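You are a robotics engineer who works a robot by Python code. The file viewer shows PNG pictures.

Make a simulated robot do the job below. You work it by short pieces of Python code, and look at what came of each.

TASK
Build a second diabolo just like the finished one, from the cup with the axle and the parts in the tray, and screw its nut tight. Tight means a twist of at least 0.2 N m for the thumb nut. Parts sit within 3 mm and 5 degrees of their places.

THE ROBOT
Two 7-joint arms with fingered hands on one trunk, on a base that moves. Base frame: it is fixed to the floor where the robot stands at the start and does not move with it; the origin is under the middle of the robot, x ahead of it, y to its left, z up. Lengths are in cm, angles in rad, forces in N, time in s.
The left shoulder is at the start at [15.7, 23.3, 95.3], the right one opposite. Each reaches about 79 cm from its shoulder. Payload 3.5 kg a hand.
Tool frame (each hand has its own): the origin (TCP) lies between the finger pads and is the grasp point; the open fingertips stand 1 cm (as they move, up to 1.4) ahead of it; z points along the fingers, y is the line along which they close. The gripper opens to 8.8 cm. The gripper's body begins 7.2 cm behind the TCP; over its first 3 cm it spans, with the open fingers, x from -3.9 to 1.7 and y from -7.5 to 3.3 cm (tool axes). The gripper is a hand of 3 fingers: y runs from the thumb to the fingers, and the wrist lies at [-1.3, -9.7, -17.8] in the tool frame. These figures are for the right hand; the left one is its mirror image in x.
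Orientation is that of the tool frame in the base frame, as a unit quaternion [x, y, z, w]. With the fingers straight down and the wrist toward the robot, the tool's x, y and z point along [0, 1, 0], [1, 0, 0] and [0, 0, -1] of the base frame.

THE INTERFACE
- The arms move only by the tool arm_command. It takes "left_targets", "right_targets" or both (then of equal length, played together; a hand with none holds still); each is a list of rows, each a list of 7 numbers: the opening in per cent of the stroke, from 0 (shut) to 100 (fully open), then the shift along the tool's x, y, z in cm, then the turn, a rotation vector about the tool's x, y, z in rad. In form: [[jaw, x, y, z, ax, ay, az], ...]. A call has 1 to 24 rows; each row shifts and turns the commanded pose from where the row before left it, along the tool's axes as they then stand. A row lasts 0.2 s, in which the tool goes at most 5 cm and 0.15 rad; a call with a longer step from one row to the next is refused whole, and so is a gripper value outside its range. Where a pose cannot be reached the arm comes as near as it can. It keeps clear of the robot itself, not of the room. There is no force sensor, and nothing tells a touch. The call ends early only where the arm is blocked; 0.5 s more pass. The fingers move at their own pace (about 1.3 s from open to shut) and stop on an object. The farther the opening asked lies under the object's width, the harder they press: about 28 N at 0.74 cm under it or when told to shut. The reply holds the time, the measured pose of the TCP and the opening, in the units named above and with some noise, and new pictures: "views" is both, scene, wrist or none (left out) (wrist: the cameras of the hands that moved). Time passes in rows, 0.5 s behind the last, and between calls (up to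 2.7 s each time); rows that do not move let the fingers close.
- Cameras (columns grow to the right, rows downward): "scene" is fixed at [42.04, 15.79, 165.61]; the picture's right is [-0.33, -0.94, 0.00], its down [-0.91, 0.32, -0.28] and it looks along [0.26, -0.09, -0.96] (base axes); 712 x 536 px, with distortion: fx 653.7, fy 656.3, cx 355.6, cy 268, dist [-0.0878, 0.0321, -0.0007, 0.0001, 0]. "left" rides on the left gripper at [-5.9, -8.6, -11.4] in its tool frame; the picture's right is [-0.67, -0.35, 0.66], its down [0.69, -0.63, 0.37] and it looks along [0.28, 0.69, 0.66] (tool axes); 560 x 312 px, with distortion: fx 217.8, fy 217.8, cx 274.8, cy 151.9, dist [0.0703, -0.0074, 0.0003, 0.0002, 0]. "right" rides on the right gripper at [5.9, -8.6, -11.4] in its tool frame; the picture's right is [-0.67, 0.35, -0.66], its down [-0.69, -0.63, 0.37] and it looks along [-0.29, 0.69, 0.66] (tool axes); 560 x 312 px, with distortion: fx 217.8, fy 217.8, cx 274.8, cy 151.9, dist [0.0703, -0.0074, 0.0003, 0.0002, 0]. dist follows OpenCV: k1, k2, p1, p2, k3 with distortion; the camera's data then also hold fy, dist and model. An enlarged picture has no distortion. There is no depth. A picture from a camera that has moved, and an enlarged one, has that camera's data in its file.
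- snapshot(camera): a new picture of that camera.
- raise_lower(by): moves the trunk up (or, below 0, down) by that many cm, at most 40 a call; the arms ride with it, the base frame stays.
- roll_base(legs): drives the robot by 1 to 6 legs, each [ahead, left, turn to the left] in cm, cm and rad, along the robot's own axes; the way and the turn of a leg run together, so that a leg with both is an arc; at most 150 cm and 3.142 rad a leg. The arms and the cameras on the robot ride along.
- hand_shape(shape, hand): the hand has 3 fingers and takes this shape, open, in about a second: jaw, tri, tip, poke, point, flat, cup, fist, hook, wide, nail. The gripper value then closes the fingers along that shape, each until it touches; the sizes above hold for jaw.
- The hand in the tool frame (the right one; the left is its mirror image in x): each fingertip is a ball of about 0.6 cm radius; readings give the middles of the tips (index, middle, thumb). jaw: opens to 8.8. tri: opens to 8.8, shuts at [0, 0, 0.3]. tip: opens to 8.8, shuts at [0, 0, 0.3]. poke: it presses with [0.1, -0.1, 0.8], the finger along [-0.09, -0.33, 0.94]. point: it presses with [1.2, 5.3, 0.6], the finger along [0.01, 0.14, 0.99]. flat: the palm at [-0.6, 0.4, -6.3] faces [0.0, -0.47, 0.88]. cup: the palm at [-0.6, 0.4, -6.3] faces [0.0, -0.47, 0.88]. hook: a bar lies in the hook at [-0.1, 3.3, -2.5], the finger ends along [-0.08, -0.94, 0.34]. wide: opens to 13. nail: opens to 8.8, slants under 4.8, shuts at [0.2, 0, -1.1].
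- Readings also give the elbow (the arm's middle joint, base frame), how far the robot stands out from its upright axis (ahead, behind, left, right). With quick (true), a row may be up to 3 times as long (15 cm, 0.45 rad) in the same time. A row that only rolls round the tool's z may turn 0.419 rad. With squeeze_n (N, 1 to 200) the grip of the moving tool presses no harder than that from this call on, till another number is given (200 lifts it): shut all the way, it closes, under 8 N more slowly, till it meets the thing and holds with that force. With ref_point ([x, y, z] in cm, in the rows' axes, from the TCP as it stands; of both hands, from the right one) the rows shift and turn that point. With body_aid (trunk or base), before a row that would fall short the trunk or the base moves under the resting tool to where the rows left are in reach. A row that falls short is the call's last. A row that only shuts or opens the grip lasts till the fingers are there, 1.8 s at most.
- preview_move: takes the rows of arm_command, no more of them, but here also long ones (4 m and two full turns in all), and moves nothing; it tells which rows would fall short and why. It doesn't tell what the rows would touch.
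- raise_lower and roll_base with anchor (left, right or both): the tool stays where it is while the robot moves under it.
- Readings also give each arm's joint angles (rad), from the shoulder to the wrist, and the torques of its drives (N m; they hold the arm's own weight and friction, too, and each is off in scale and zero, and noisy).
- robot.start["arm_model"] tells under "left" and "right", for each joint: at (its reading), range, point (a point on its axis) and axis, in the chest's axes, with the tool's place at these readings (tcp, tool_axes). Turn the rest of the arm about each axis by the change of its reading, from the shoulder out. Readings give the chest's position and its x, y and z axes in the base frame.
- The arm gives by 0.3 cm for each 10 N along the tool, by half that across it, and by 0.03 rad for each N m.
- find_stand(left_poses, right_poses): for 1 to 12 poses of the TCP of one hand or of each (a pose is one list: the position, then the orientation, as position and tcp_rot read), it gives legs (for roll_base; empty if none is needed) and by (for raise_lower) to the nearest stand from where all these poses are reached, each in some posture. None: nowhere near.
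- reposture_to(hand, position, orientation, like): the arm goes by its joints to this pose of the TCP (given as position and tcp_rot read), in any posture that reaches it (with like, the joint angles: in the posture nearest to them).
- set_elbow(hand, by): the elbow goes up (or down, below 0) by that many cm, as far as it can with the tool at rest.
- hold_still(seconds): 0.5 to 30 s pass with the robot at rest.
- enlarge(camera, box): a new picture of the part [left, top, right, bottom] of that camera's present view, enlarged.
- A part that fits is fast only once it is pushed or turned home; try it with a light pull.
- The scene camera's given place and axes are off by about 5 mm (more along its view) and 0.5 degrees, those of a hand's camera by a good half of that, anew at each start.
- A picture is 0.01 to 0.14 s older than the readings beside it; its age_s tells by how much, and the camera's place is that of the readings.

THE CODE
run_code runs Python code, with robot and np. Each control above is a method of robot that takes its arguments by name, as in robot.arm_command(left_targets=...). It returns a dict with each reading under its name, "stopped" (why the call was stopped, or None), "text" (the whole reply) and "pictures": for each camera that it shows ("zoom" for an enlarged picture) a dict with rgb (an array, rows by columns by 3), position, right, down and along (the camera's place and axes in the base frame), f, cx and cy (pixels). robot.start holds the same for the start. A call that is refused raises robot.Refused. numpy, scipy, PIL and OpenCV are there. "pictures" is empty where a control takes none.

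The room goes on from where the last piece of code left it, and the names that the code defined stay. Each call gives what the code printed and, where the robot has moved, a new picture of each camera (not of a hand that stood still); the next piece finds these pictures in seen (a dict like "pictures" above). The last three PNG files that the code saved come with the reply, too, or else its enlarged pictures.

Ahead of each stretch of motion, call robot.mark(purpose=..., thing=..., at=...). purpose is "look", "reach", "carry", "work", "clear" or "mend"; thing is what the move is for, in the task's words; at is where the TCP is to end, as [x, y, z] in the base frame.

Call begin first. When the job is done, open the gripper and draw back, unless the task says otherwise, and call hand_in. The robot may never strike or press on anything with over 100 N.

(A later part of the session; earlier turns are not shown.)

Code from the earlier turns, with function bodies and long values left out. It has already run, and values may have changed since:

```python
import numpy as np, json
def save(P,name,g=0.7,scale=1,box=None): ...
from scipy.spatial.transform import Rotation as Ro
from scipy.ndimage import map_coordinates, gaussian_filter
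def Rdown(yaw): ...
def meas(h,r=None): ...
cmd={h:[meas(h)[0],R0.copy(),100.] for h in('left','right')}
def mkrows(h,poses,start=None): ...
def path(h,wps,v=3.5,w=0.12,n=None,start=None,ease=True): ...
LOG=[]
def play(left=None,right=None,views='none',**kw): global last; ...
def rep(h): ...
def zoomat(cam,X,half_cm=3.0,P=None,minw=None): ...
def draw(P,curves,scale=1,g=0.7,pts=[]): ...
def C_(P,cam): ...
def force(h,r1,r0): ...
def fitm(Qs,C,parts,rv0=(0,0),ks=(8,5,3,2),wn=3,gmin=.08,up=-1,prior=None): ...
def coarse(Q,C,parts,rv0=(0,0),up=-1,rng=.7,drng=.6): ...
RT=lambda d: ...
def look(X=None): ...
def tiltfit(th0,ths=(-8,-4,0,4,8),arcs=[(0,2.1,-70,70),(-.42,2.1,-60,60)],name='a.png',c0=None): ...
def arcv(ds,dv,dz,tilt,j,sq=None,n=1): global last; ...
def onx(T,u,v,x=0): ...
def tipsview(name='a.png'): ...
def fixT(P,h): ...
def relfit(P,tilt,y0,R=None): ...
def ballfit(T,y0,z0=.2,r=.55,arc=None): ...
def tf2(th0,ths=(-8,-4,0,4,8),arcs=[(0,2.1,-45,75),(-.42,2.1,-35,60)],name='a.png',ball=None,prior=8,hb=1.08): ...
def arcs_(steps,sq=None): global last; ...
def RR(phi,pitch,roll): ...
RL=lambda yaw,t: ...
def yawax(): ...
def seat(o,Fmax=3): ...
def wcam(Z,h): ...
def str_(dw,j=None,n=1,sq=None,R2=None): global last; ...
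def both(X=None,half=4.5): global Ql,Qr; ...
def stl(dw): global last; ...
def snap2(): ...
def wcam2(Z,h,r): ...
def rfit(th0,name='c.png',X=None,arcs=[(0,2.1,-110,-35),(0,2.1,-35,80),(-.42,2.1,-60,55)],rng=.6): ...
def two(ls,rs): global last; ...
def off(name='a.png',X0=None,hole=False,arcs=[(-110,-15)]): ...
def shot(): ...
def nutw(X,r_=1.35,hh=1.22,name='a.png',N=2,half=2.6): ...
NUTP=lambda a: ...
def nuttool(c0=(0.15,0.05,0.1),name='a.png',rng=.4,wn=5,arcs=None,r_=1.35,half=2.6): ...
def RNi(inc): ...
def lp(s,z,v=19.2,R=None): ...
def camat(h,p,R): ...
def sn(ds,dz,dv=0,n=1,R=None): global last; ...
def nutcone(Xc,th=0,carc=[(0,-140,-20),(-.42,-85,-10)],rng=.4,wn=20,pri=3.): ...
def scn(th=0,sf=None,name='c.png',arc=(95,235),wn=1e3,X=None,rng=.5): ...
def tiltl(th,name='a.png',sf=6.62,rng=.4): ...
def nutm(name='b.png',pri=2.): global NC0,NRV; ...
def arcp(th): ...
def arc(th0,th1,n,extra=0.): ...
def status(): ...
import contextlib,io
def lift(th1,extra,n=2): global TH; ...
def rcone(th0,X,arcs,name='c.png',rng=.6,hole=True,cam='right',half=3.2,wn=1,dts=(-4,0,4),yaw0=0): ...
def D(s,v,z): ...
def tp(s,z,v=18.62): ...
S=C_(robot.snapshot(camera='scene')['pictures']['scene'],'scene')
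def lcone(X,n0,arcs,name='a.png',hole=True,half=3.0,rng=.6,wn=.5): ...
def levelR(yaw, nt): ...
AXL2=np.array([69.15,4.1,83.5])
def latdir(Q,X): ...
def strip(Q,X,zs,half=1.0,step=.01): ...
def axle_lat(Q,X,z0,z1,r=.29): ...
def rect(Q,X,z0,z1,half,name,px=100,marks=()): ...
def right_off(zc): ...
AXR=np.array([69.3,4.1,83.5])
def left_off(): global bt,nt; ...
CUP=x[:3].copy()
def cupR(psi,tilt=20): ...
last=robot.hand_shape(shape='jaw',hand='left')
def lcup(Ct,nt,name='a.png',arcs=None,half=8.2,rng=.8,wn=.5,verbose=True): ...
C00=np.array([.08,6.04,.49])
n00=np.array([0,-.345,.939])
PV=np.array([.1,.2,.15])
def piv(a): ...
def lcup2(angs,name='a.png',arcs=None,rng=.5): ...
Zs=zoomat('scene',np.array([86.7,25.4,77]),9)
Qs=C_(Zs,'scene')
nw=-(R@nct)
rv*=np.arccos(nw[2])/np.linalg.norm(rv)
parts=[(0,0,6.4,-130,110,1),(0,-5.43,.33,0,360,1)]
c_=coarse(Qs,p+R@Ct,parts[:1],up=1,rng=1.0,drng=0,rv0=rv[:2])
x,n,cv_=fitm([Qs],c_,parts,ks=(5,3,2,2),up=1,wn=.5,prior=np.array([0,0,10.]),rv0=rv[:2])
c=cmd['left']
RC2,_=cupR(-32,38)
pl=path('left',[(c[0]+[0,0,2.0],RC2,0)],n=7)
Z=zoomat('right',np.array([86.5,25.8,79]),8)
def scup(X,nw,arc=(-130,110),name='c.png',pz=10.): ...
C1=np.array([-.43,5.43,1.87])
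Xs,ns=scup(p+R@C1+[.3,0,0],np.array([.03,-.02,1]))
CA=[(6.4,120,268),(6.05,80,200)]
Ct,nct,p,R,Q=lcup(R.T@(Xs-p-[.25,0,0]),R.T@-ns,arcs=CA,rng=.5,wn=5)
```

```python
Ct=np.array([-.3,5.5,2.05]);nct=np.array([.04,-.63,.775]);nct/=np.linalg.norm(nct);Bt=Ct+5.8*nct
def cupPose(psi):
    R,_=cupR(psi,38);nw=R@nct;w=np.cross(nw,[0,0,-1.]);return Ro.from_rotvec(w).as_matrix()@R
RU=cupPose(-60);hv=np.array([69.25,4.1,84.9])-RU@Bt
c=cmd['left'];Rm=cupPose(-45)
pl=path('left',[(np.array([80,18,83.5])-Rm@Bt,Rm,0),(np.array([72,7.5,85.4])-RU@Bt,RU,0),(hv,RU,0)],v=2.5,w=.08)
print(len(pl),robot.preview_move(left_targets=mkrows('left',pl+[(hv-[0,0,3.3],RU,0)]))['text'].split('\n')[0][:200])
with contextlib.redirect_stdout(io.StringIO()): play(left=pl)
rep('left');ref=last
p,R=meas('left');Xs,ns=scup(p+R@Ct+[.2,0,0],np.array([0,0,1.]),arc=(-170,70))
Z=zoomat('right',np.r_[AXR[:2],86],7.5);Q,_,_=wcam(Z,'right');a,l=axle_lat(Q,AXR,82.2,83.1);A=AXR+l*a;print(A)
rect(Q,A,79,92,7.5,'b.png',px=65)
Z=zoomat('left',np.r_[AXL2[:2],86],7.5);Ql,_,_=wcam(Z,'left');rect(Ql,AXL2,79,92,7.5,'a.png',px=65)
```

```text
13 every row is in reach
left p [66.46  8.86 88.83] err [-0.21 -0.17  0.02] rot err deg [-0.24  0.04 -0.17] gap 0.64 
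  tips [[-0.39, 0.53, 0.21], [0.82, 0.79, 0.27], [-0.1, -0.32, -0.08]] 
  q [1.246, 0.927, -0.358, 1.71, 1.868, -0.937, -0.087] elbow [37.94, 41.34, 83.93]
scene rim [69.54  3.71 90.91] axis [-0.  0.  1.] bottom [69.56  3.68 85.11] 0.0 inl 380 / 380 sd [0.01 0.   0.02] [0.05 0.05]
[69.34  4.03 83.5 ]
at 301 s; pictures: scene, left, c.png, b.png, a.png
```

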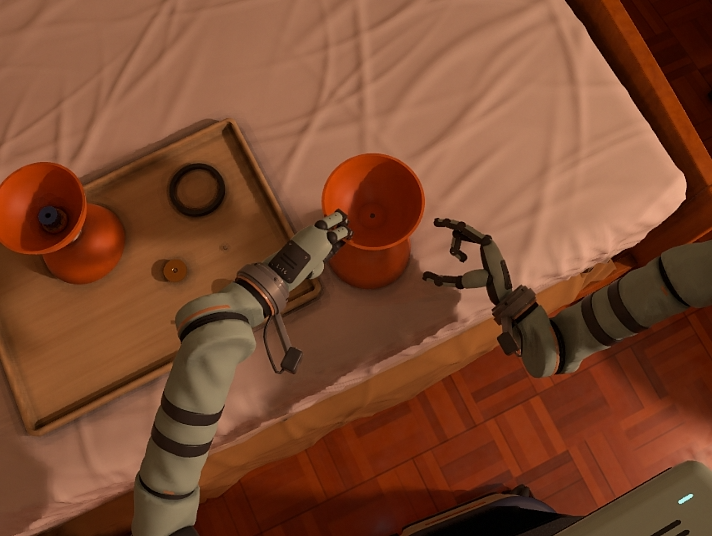

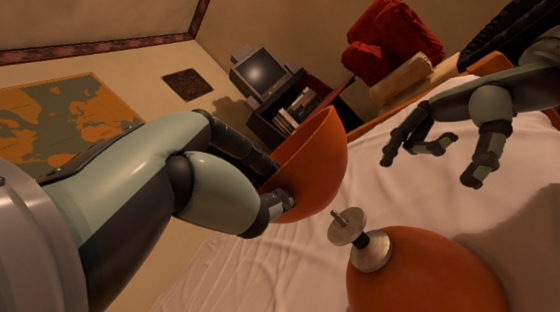

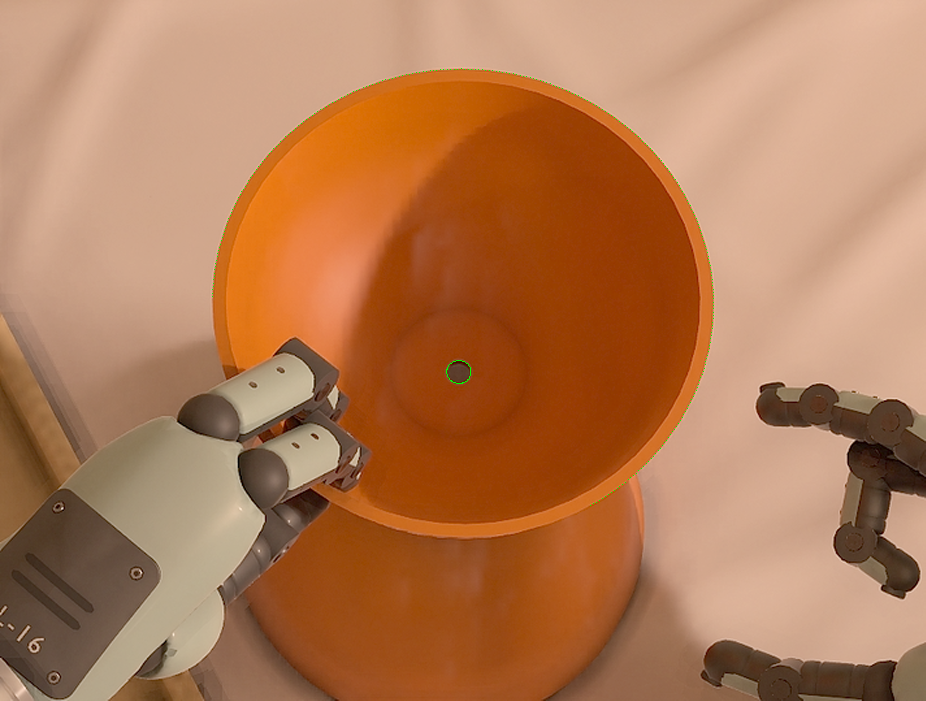

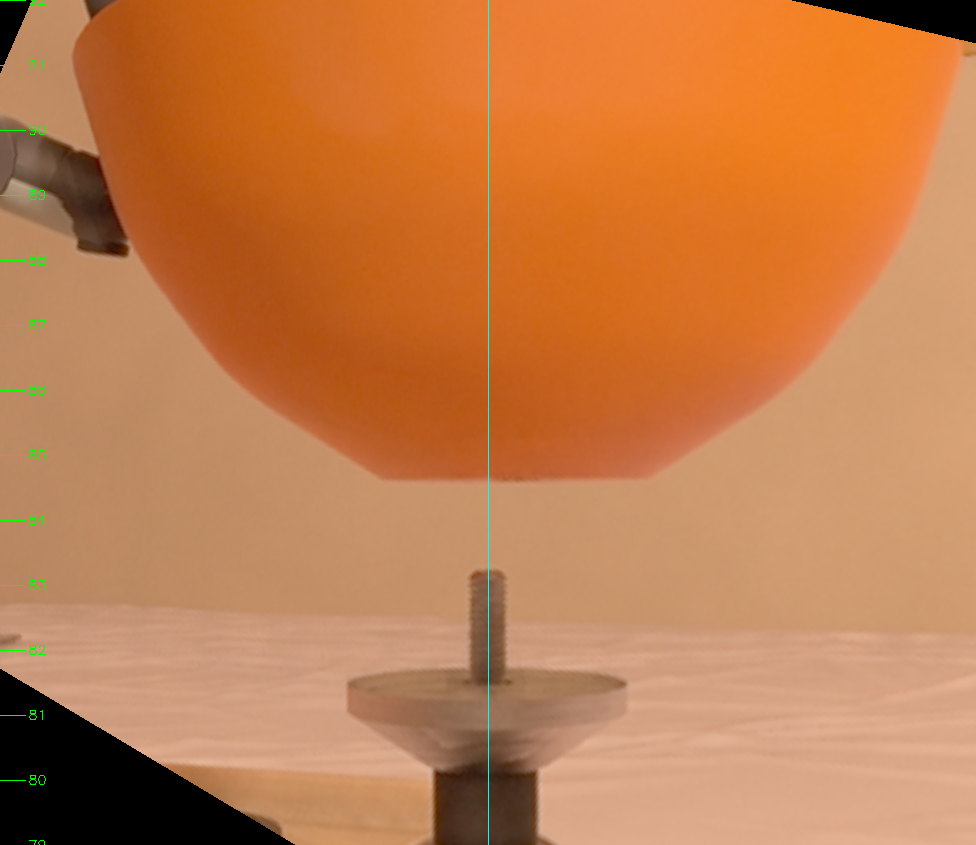

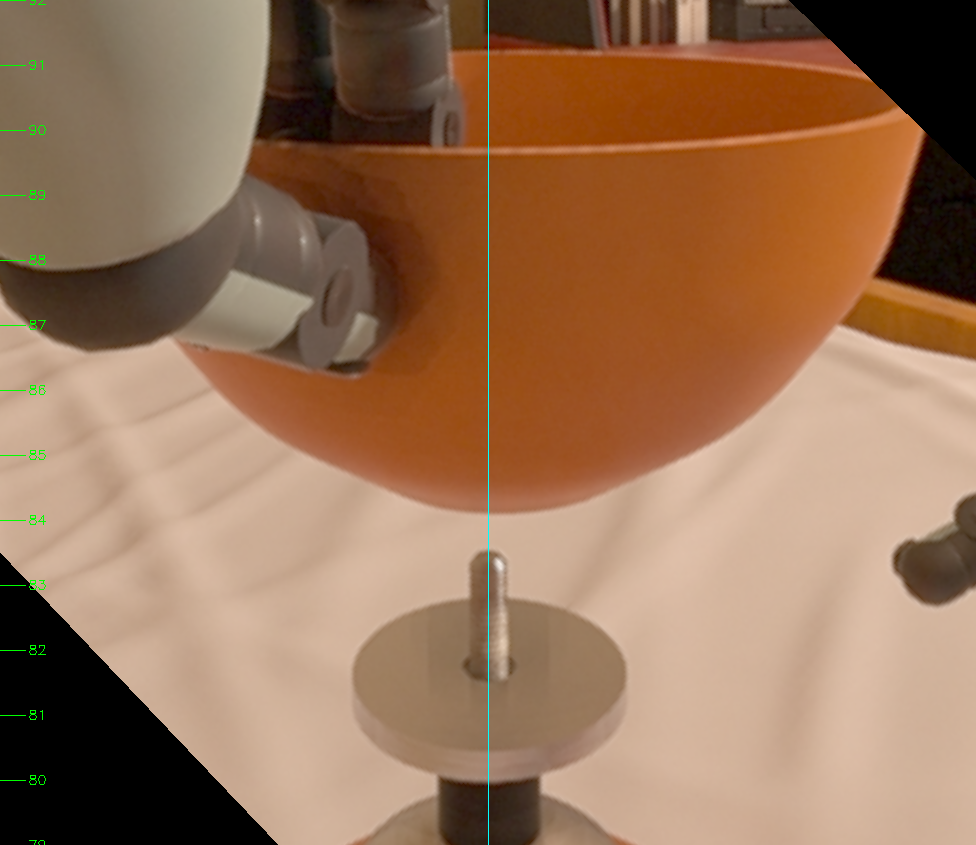

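```python
def sil(Q,A,zs,half=5.5):
    im,t,l=strip(Q,A,zs,half,.01);im=gaussian_filter(im,(0,2,0));o=(im[...,0]-im[...,2])/(im.sum(-1)+1);mids=[]
    for row in o:
        m=len(t)//2;hi=np.median(row[m-60:m+60]);g=np.gradient(gaussian_filter(row,3))
        bgl,bgr=np.median(row[:40]),np.median(row[-40:])
        i=m
        while i>0 and row[i]>bgl+.35*(hi-bgl): i-=1
        j=m
        while j<len(t)-1 and row[j]>bgr+.35*(hi-bgr): j+=1
        i0=max(i-25,0);i=i0+np.argmax(g[i0:i+25]);j=j-25+np.argmin(g[j-25:j+25]);mids.append((t[i]+t[j])/2)
    return np.array(mids),l
def cup_off(zb,axr=(82.0,83.05),axl=(82.0,82.7)):
    Z=zoomat('right',np.r_[AXR[:2],zb],5);Q,_,_=wcam(Z,'right');a,l=axle_lat(Q,AXR,*axr);A=AXR+l*a
    m,l1=sil(Q,A,zb+np.arange(.1,1.0,.1));rect(Q,A,80.5,zb+2,4.5,'b.png',px=110)
    Z=zoomat('left',np.r_[AXL2[:2],zb],5);Ql,_,_=wcam(Z,'left')
    X=np.r_[AXL2[:2],81.75];d=Ql['position']-X;az=np.degrees(np.arctan2(d[1],d[0]));parts=[(0,0,2.1,az-110,az+110,1),(0,-.42,2.1,az-80,az+80,1)]
    with contextlib.redirect_stdout(io.StringIO()):
        c=coarse(Ql,X,parts,up=1,rng=.5,drng=.2);xl,n_,cv_=fitm([Ql],c,parts,ks=(4,3,2,2),up=1,wn=1e3)
    AL=xl[:3];m2,l2=sil(Ql,AL,zb+np.arange(.1,1.0,.1));rect(Ql,AL,80,zb+2,4.5,'a.png',px=110)
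    o=np.linalg.solve(np.array([l1[:2],l2[:2]]),[np.median(m),np.median(m2)]);print('right',m,'\nleft',m2,'\naxle R',A,'L',AL,'offset',o);return o
o=cup_off(84.62)
```

```text
right [-0.43 -0.43 -0.42 -0.42 -0.42 -0.42 -0.42 -0.42 -0.42] 
left [-0.15 -0.15 -0.15 -0.14 -0.14 -0.14 -0.14 -0.15 -0.15] 
axle R [69.34  4.03 83.5 ] L [69.15  4.07 81.75] offset [ 0.19 -0.38]
at 301 s; pictures: b.png, a.png
```

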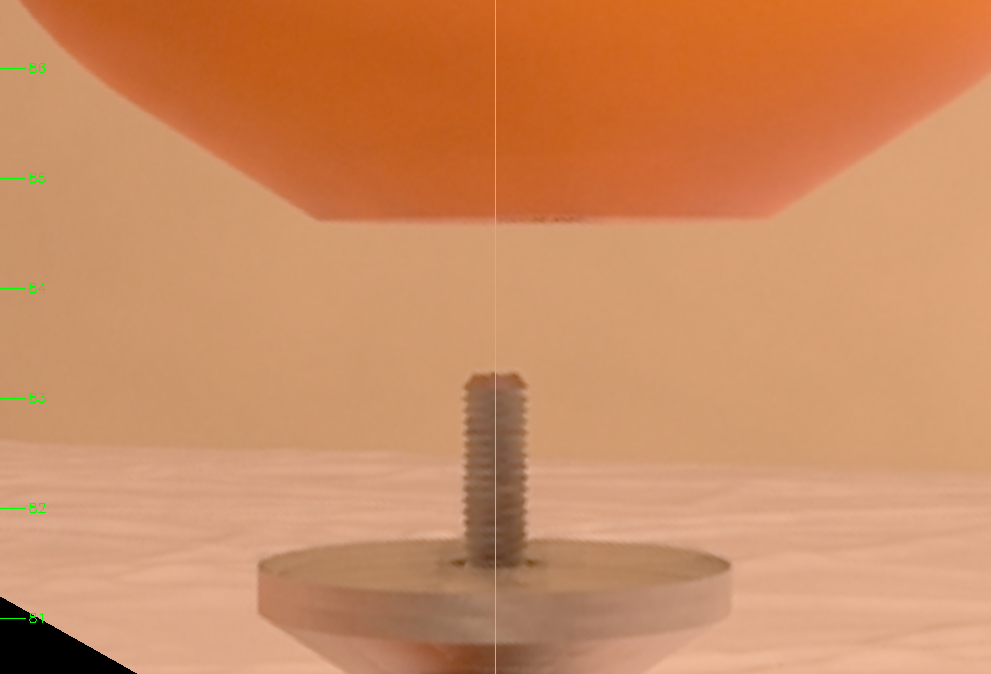

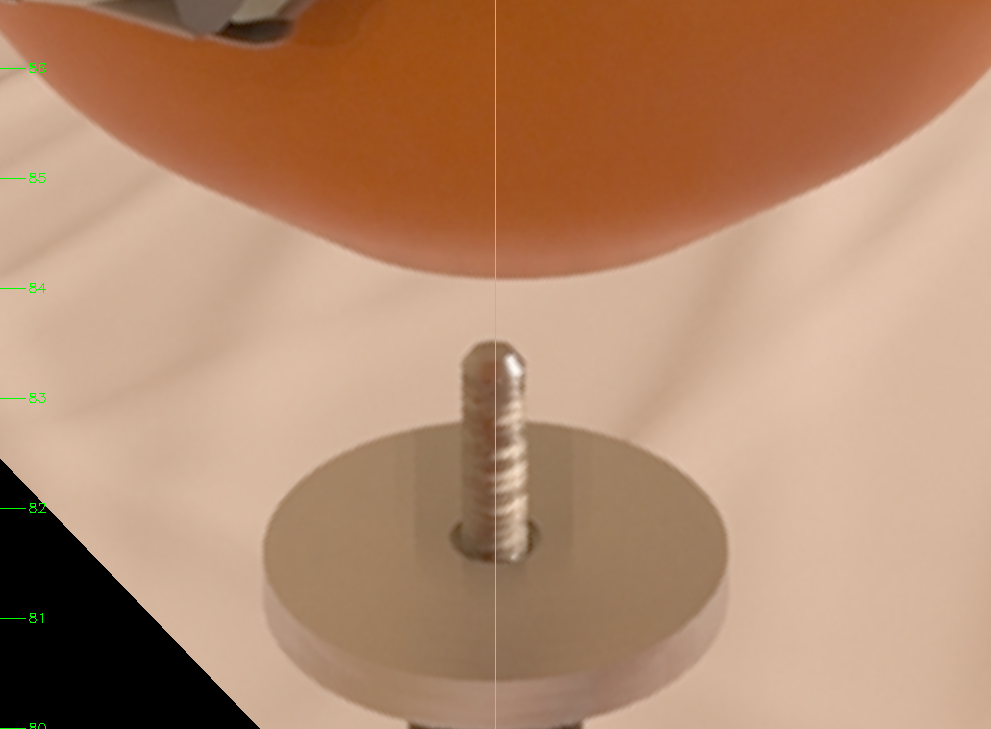

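```python
c=cmd['left']
with contextlib.redirect_stdout(io.StringIO()): play(left=path('left',[(c[0]+[-o[0],-o[1],-1.15],c[1],0)],n=4))
rep('left');ref=last
o=cup_off(83.55,axr=(82,83.0))
```

```text
left p [66.37  9.31 87.88] err [-0.11 -0.09  0.22] rot err deg [-0.24  0.04 -0.17] gap 0.59 
  tips [[-0.39, 0.53, 0.21], [0.75, 0.72, 0.17], [-0.15, -0.32, -0.03]] 
  q [1.213, 0.927, -0.347, 1.717, 1.873, -0.929, -0.117] elbow [37.08, 41.68, 83.21]
right [0.82 0.09 0.08 0.09 0.11 0.11 0.12 0.14 0.15] 
left [0.4  0.43 0.44 0.45 0.44 0.44 0.43 0.43 0.42] 
axle R [69.34  4.02 83.5 ] L [69.2   4.07 81.79] offset [0.32 0.3 ]
at 302 s; pictures: scene, left, b.png, a.png
```

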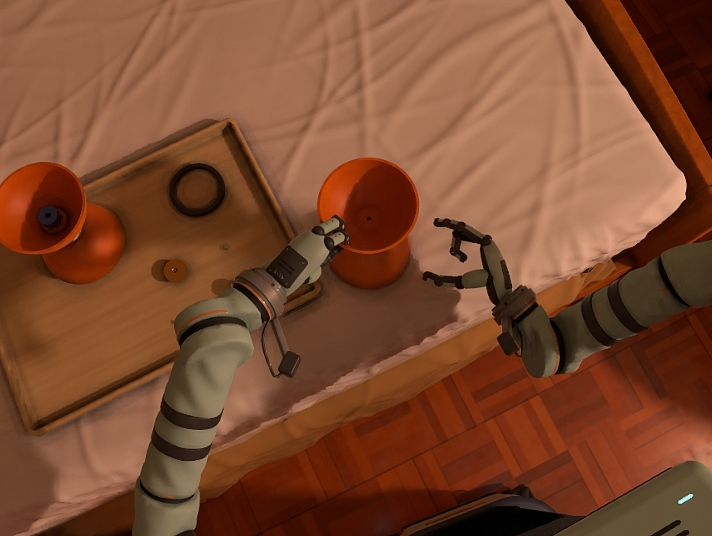

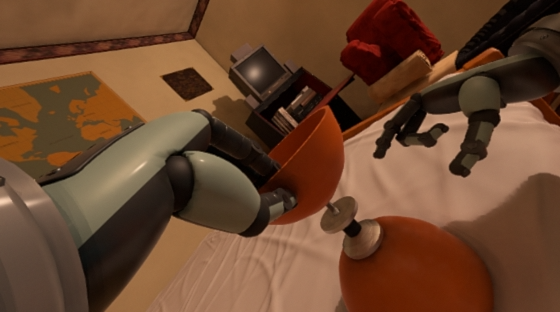

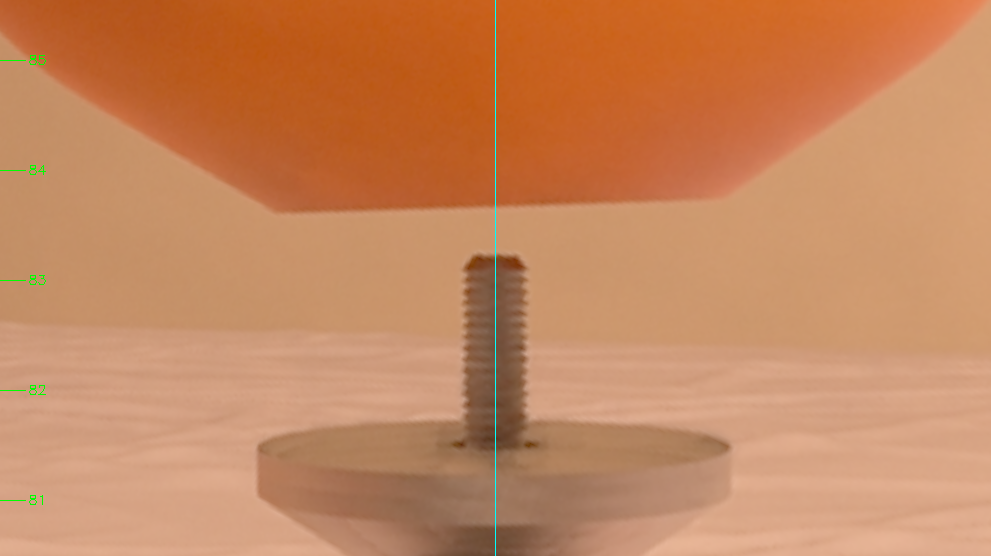

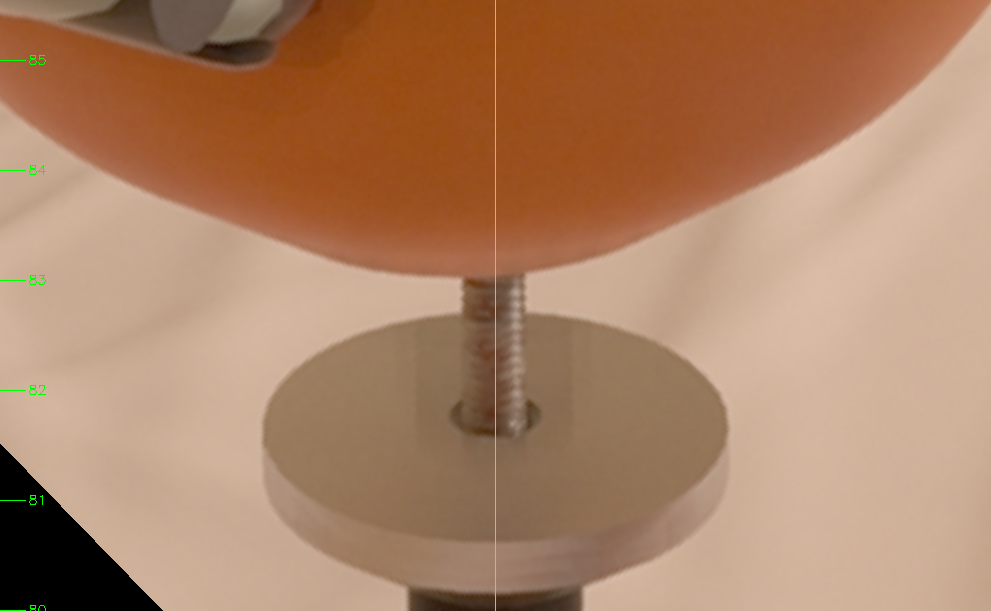

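```python
def cup_state(zb_r,name='c.png'):
    """zb_r: bottom height in the right camera's frame (tip of axle = 83.22 there)"""
    p,R=meas('left');Xs,ns=scup(p+R@Ct+[.2,-.2,0],np.array([0,0,1.]),arc=(-170,70),name=name)
    cam=np.array(S['position']);H=Xs-5.43*ns;zt=83.5+(zb_r-83.22)+.37;H2=cam+(H-cam)*(zt-cam[2])/(H[2]-cam[2]);B=H2-.37*ns
    print('tilt deg',np.degrees(ns[:2]),'hole offset by scene',B[:2]-[69.44,4.03]);return B[:2]-[69.44,4.03],ns
o2,ns=cup_state(83.68)
```

```text
scene rim [69.59  4.35 89.97] axis [-0.    0.04  1.  ] bottom [69.61  4.11 84.17] 0.0 inl 374 / 380 sd [0.01 0.   0.02] [0.06 0.04]
tilt deg [-0.17  2.36] hole offset by scene [0.25 0.05]
at 302 s; pictures: c.png
```

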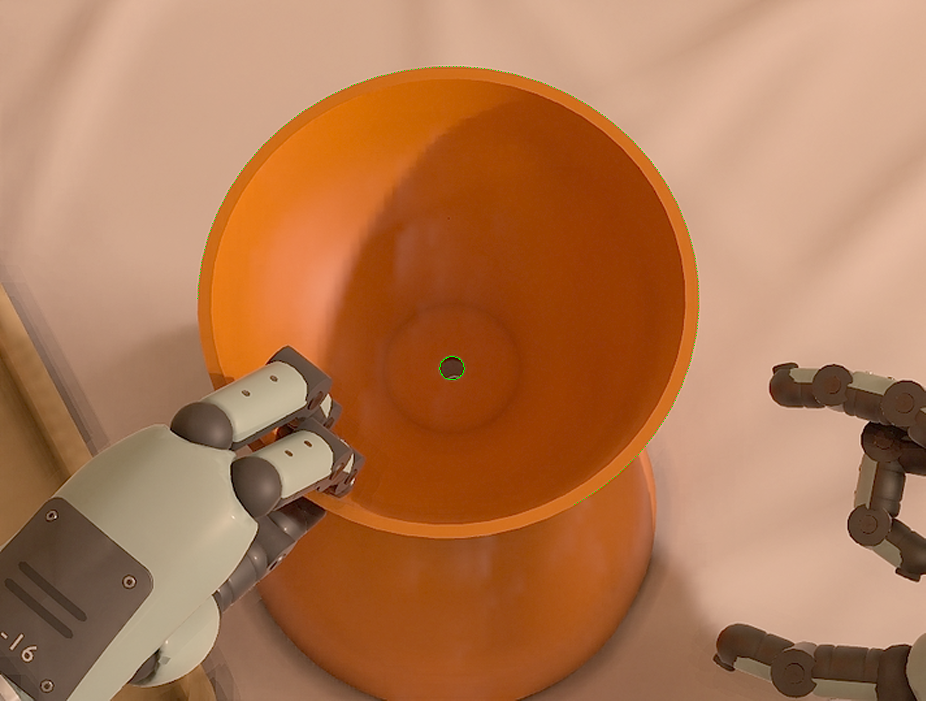

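```python
c=cmd['left']
with contextlib.redirect_stdout(io.StringIO()): play(left=[(c[0]+np.array([-.28,-.08,-.3])*k,c[1],0) for k in (.3,.7,1)])
rep('left')
o=cup_off(83.4,axr=(82,83.0));o2,ns=cup_state(83.38)
```

```text
left p [66.18  9.25 87.43] err [-0.02 -0.07  0.07] rot err deg [-0.11 -0.04 -0.13] gap 0.59 
  tips [[-0.59, 0.61, 0.2], [0.75, 0.72, 0.17], [-0.15, -0.32, -0.03]] 
  q [1.204, 0.925, -0.349, 1.724, 1.864, -0.923, -0.117] elbow [36.95, 41.56, 83.11]
right [0.08 0.09 0.1  0.12 0.13 0.15 0.17 0.17 0.18] 
left [0.04 0.03 0.02 0.03 0.02 0.01 0.02 0.01 0.01] 
axle R [69.34  4.03 83.5 ] L [69.13  4.08 81.73] offset [-0.09  0.11]
scene rim [69.28  4.22 89.66] axis [-0.02  0.04  1.  ] bottom [69.37  3.99 83.86] 0.0 inl 379 / 380 sd [0.01 0.   0.02] [0.05 0.05]
tilt deg [-0.9   2.29] hole offset by scene [-0.   -0.07]
at 303 s; pictures: scene, left, b.png, a.png, c.png
```

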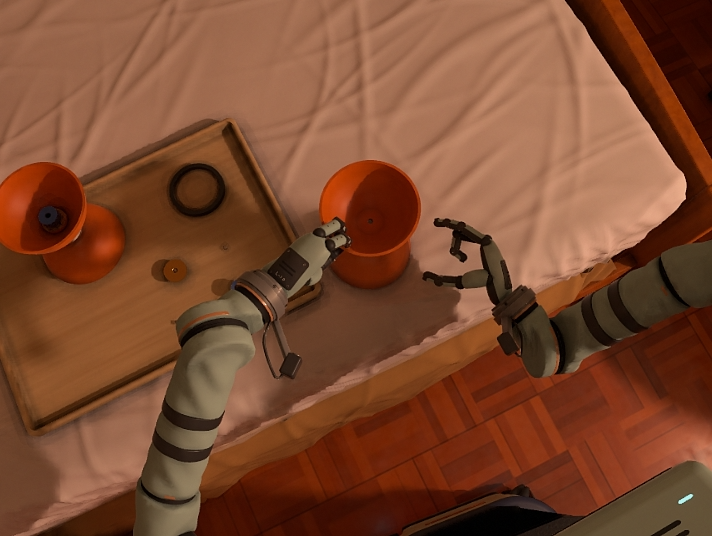

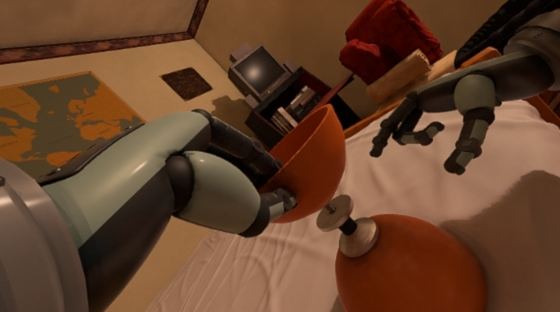

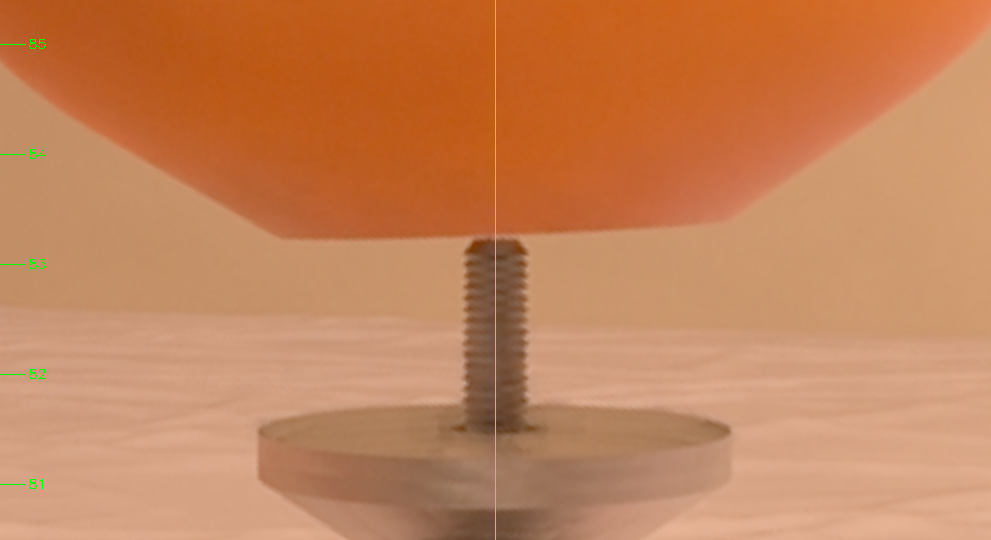

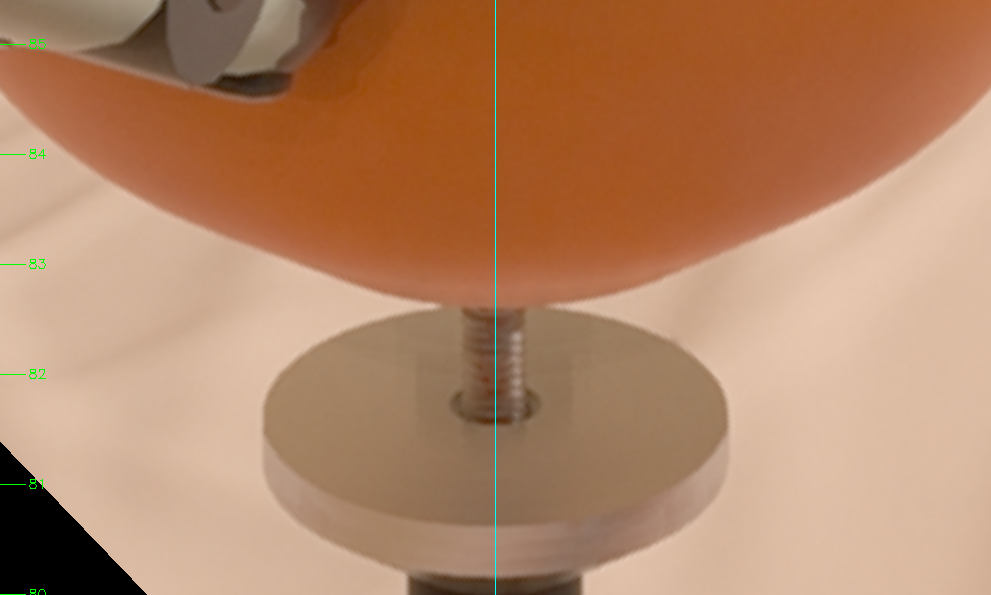

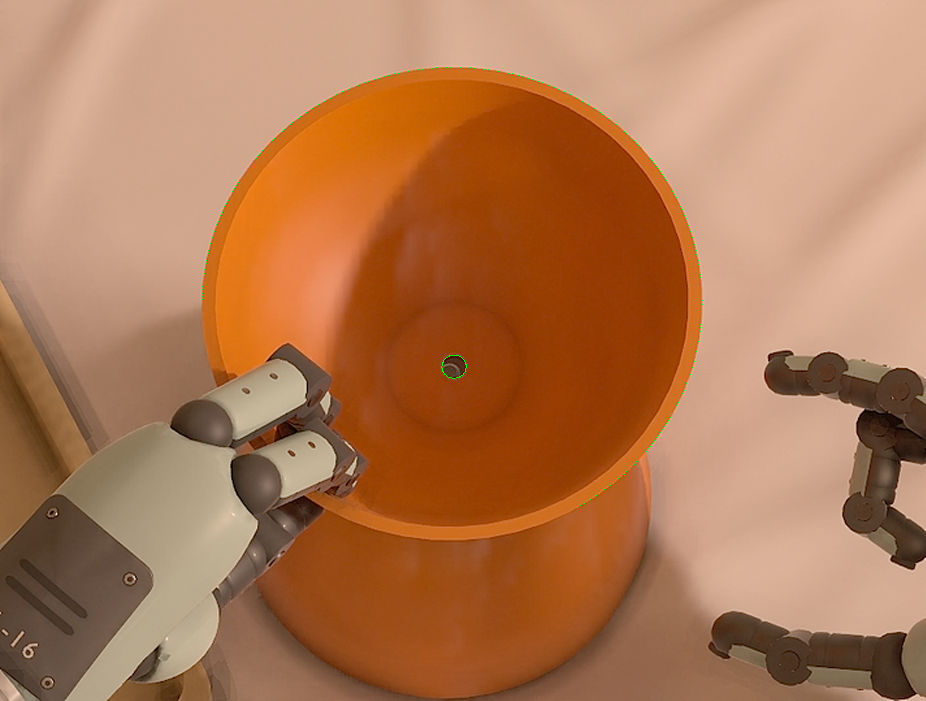

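```python
c=cmd['left'];d=np.array([0,.09,0])
with contextlib.redirect_stdout(io.StringIO()): play(left=[(c[0]+d+[0,0,-z],c[1],0) for z in (.05,.2,.4,.6)])
rep('left');print(force('left',last,ref)[0])
o=cup_off(82.8,axr=(81.8,82.5));o2,ns=cup_state(82.7)
```

```text
left p [66.15  9.39 86.83] err [-0.05 -0.02  0.07] rot err deg [-0.11 -0.04 -0.13] gap 0.59 
  tips [[-0.59, 0.61, 0.2], [0.75, 0.72, 0.17], [-0.15, -0.32, -0.03]] 
  q [1.189, 0.922, -0.346, 1.724, 1.862, -0.916, -0.133] elbow [36.57, 41.79, 82.79]
[-1.23  1.6   0.44]
right [0.19 0.2  0.22 0.24 0.26 0.26 0.29 0.3  0.31] 
left [0.11 0.11 0.11 0.11 0.1  0.1  0.1  0.09 0.1 ] 
axle R [69.34  4.03 83.5 ] L [69.18  4.09 81.76] offset [-0.1   0.24]
scene rim [69.24  4.34 89.14] axis [-0.02  0.04  1.  ] bottom [69.34  4.09 83.34] 0.01 inl 351 / 379 sd [0.01 0.01 0.02] [0.07 0.05]
tilt deg [-0.98  2.47] hole offset by scene [0.02 0.01]
at 304 s; pictures: scene, left, b.png, a.png, c.png
```

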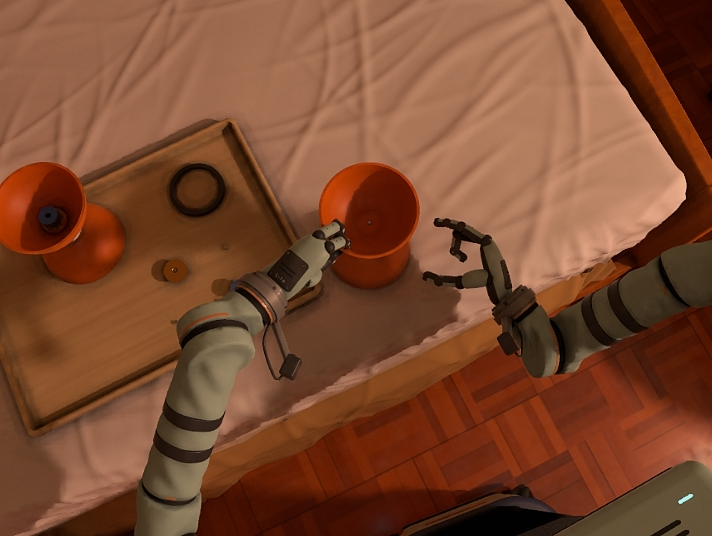

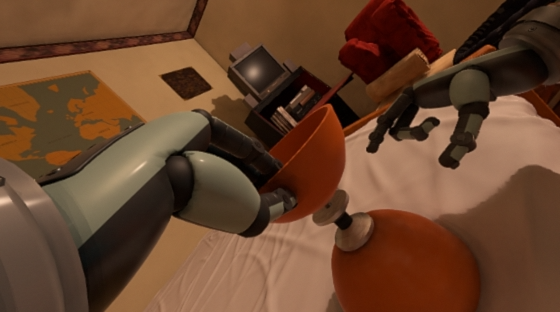

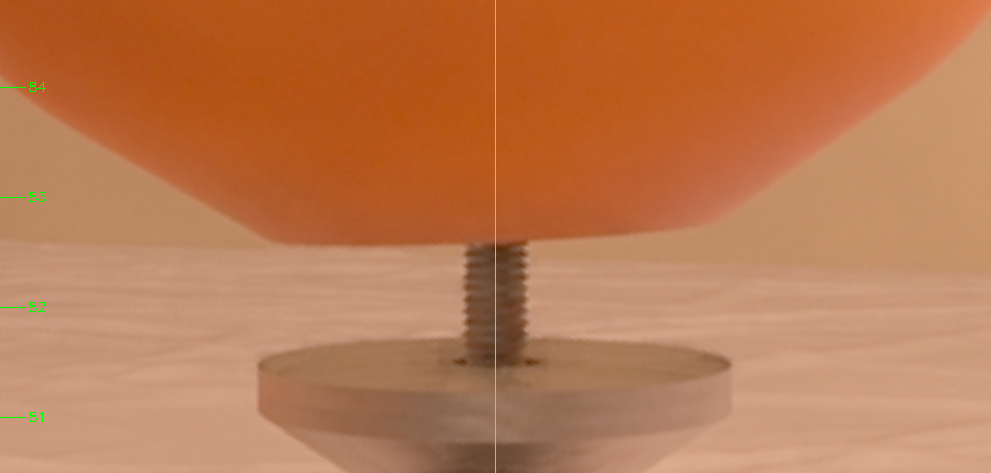

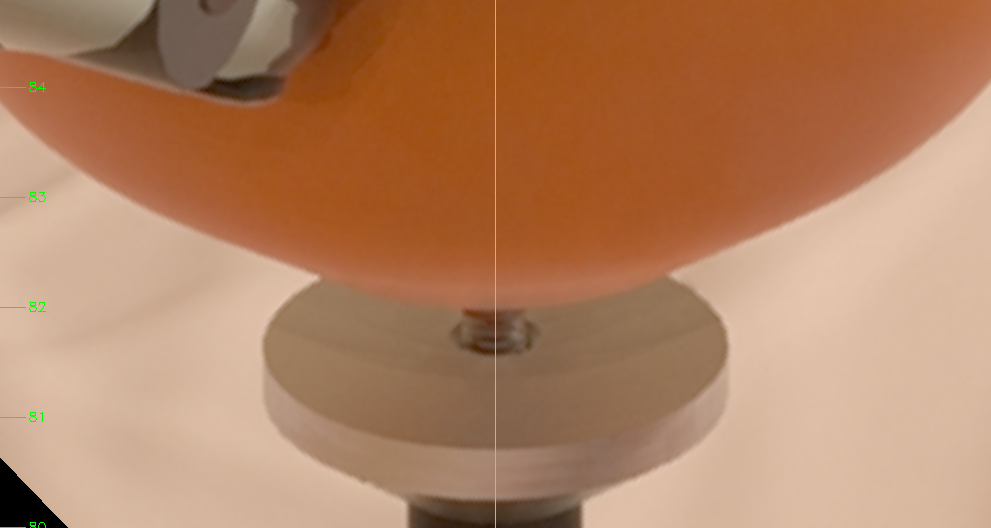

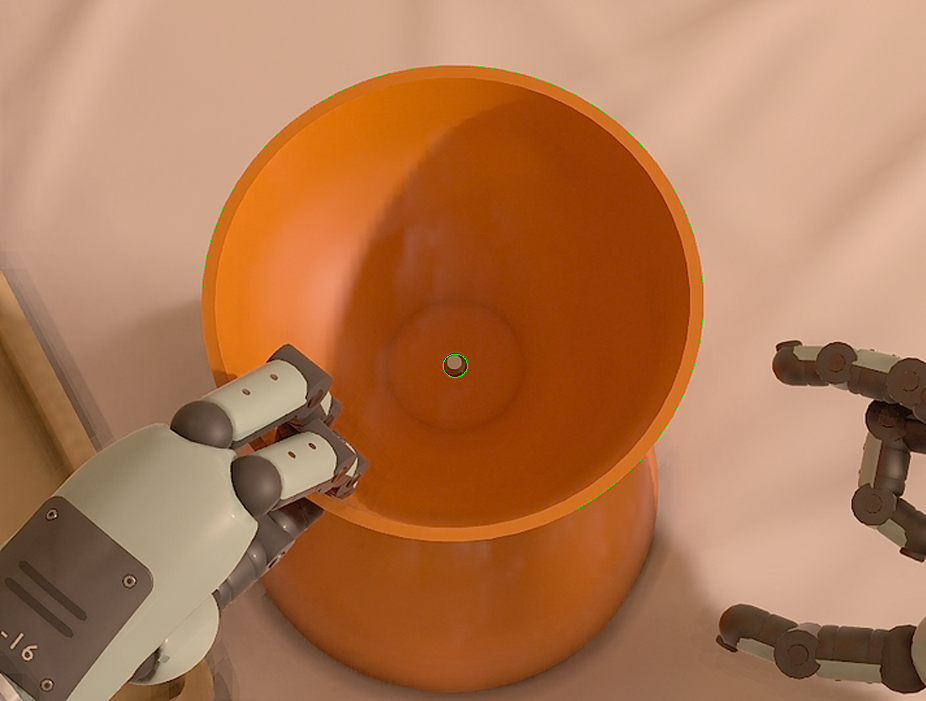

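```python
c=cmd['left'];B=c[0]+c[1]@Bt;B=np.array([c[0][0]+3.05,c[0][1]-5.3,c[0][2]-4.0]);w=np.cross(ns,[0,0,1.])
pl=[]
for k in (.15,.4,.7,.9,1):
    M=Ro.from_rotvec(w*k).as_matrix();pl.append((B+M@(c[0]-B)+[0,0,-1.2*k],M@c[1],0))
with contextlib.redirect_stdout(io.StringIO()): play(left=pl)
rep('left');print(force('left',last,ref)[0])
Z=zoomat('right',np.r_[AXR[:2],81.5],5);Q,_,_=wcam(Z,'right');rect(Q,A,79,84,4.5,'b.png',px=110);o2,ns=cup_state(81.5)
```

```text
left p [66.24  9.15 85.92] err [-0.03 -0.09  0.08] rot err deg [-0.36  0.07 -0.21] gap 0.59 
  tips [[-0.59, 0.61, 0.2], [0.75, 0.72, 0.17], [-0.15, -0.32, -0.03]] 
  q [1.206, 0.925, -0.377, 1.717, 1.848, -0.939, -0.108] elbow [36.95, 41.73, 83.06]
[-0.12 -0.04 -0.4 ]
scene rim [69.38  4.05 87.88] axis [0. 0. 1.] bottom [69.37  4.05 82.08] 0.02 inl 336 / 378 sd [0.01 0.01 0.02] [0.09 0.06]
tilt deg [0.1  0.01] hole offset by scene [ 0.03 -0.02]
at 305 s; pictures: scene, left, b.png, c.png
```

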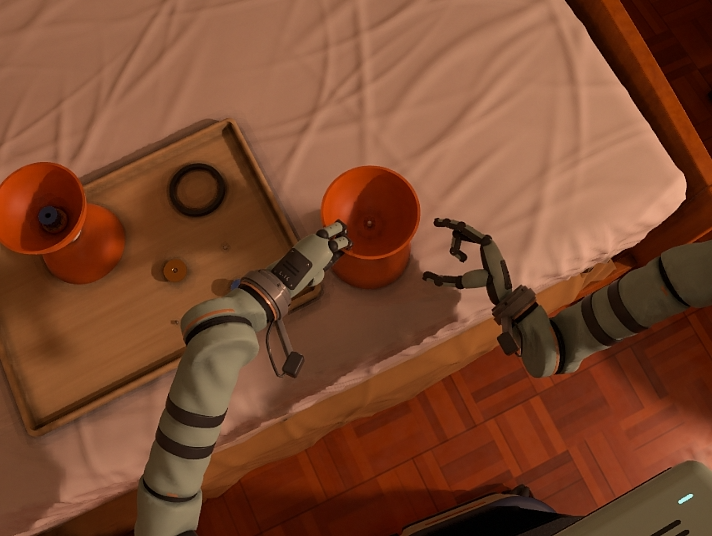

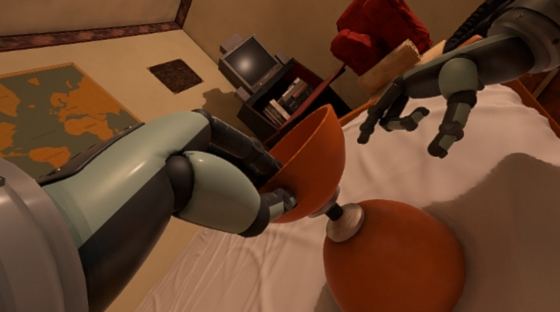

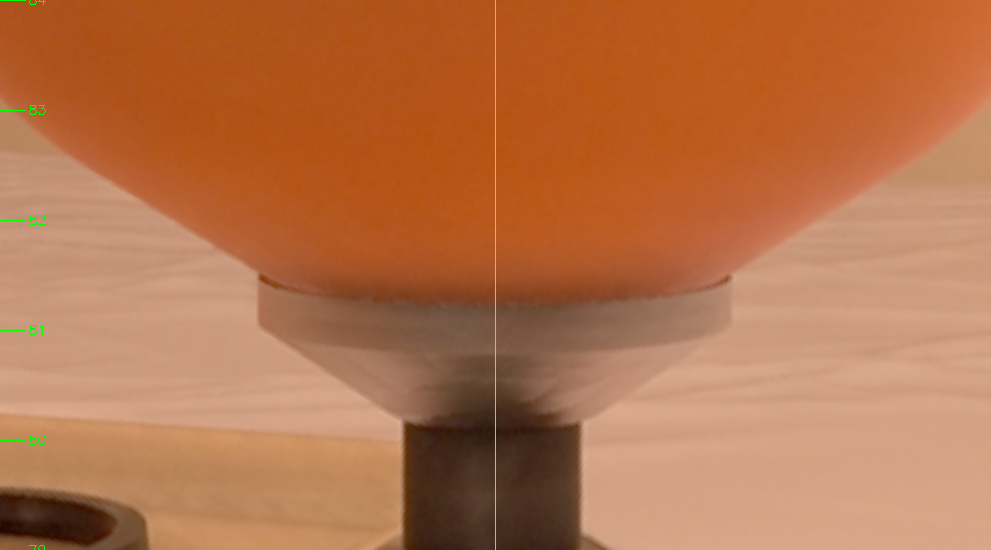

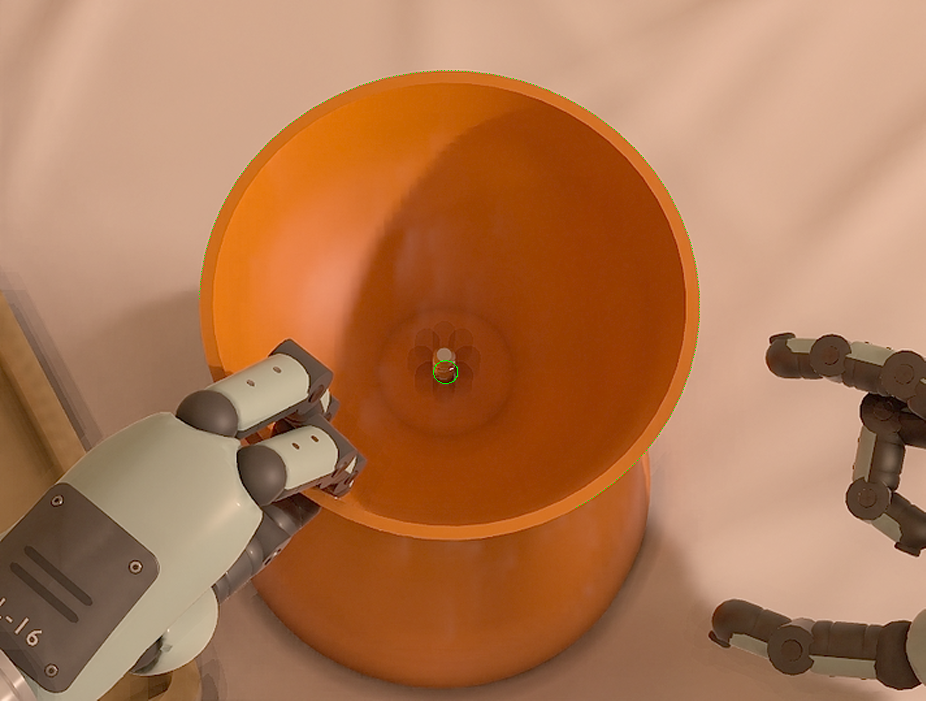

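```python
Zs=zoomat('scene',np.array([75.2,32.3,74]),4);Qs=C_(Zs,'scene');X=np.array([75.2,32.3,74.22]);d=Qs['position']-X;a=np.degrees(np.arctan2(d[1],d[0]))
parts=[(0,0,1.7,0,360,1),(0,-.5,1.7,a-70,a+70,1)]
c_=coarse(Qs,X,parts,up=1,rng=.8,drng=0);x,n,cv_=fitm([Qs],c_,parts,ks=(4,3,2,2),up=1,wn=30,prior=np.array([0,0,100.]));save(draw(Qs,cv_[0],1,.6),'c.png',1)
WS=x[:3]-[.2,0,0];RW=Rdown(-45);hov=WS+[0,0,3.0]
c=cmd['left'];h=np.array([.5,-.866,0])
robot.mark(purpose='clear',thing='upper cup',at=(c[0]-h*1.3+[0,0,4.5]).tolist())
with contextlib.redirect_stdout(io.StringIO()): play(left=[(c[0],c[1],38)])
c=cmd['left']
Rm=c[1]@Ro.from_rotvec(Ro.from_matrix(c[1].T@RW).as_rotvec()*.5).as_matrix()
pl=path('left',[(c[0]-h*1.2+[0,0,3.8],c[1],38),(c[0]-h*5+[0,0,5],c[1],60),(np.array([70.5,24,85]),Rm,60),(hov,RW,60)],v=3.5)
print(len(pl),robot.preview_move(left_targets=mkrows('left',pl+[(WS,RW,50)]))['text'].split('\n')[0][:200])
robot.mark(purpose='reach',thing='washer',at=WS.tolist())
with contextlib.redirect_stdout(io.StringIO()): play(left=pl)
last=robot.hand_shape(shape='tip',hand='left');LOG.append(last);cmd['left'][2]=100;rep('left')
Z=zoomat('left',WS,2.8);save(Z,'a.png',.6,2)
```

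```text
centre [75.19 32.35 74.22] tilt deg about x,y [-0.03 -0.07] res 0.0 inl 224 / 229 sd [0. 0. 0.] [0.23 0.17]
12 every row is in reach
left p [75.13 32.29 77.1 ] err [ 0.14 -0.06 -0.12] rot err deg [-0.13  0.32  0.18] gap 8.83 
  tips [[-0.12, 4.82, 0.17], [0.82, -0.31, -3.75], [0.0, -5.0, 0.12]] 
  q [1.524, 0.986, -0.586, 0.864, 1.986, -1.529, -0.253] elbow [40.44, 40.13, 90.36]
at 310 s; pictures: scene, left, c.png, a.png
```

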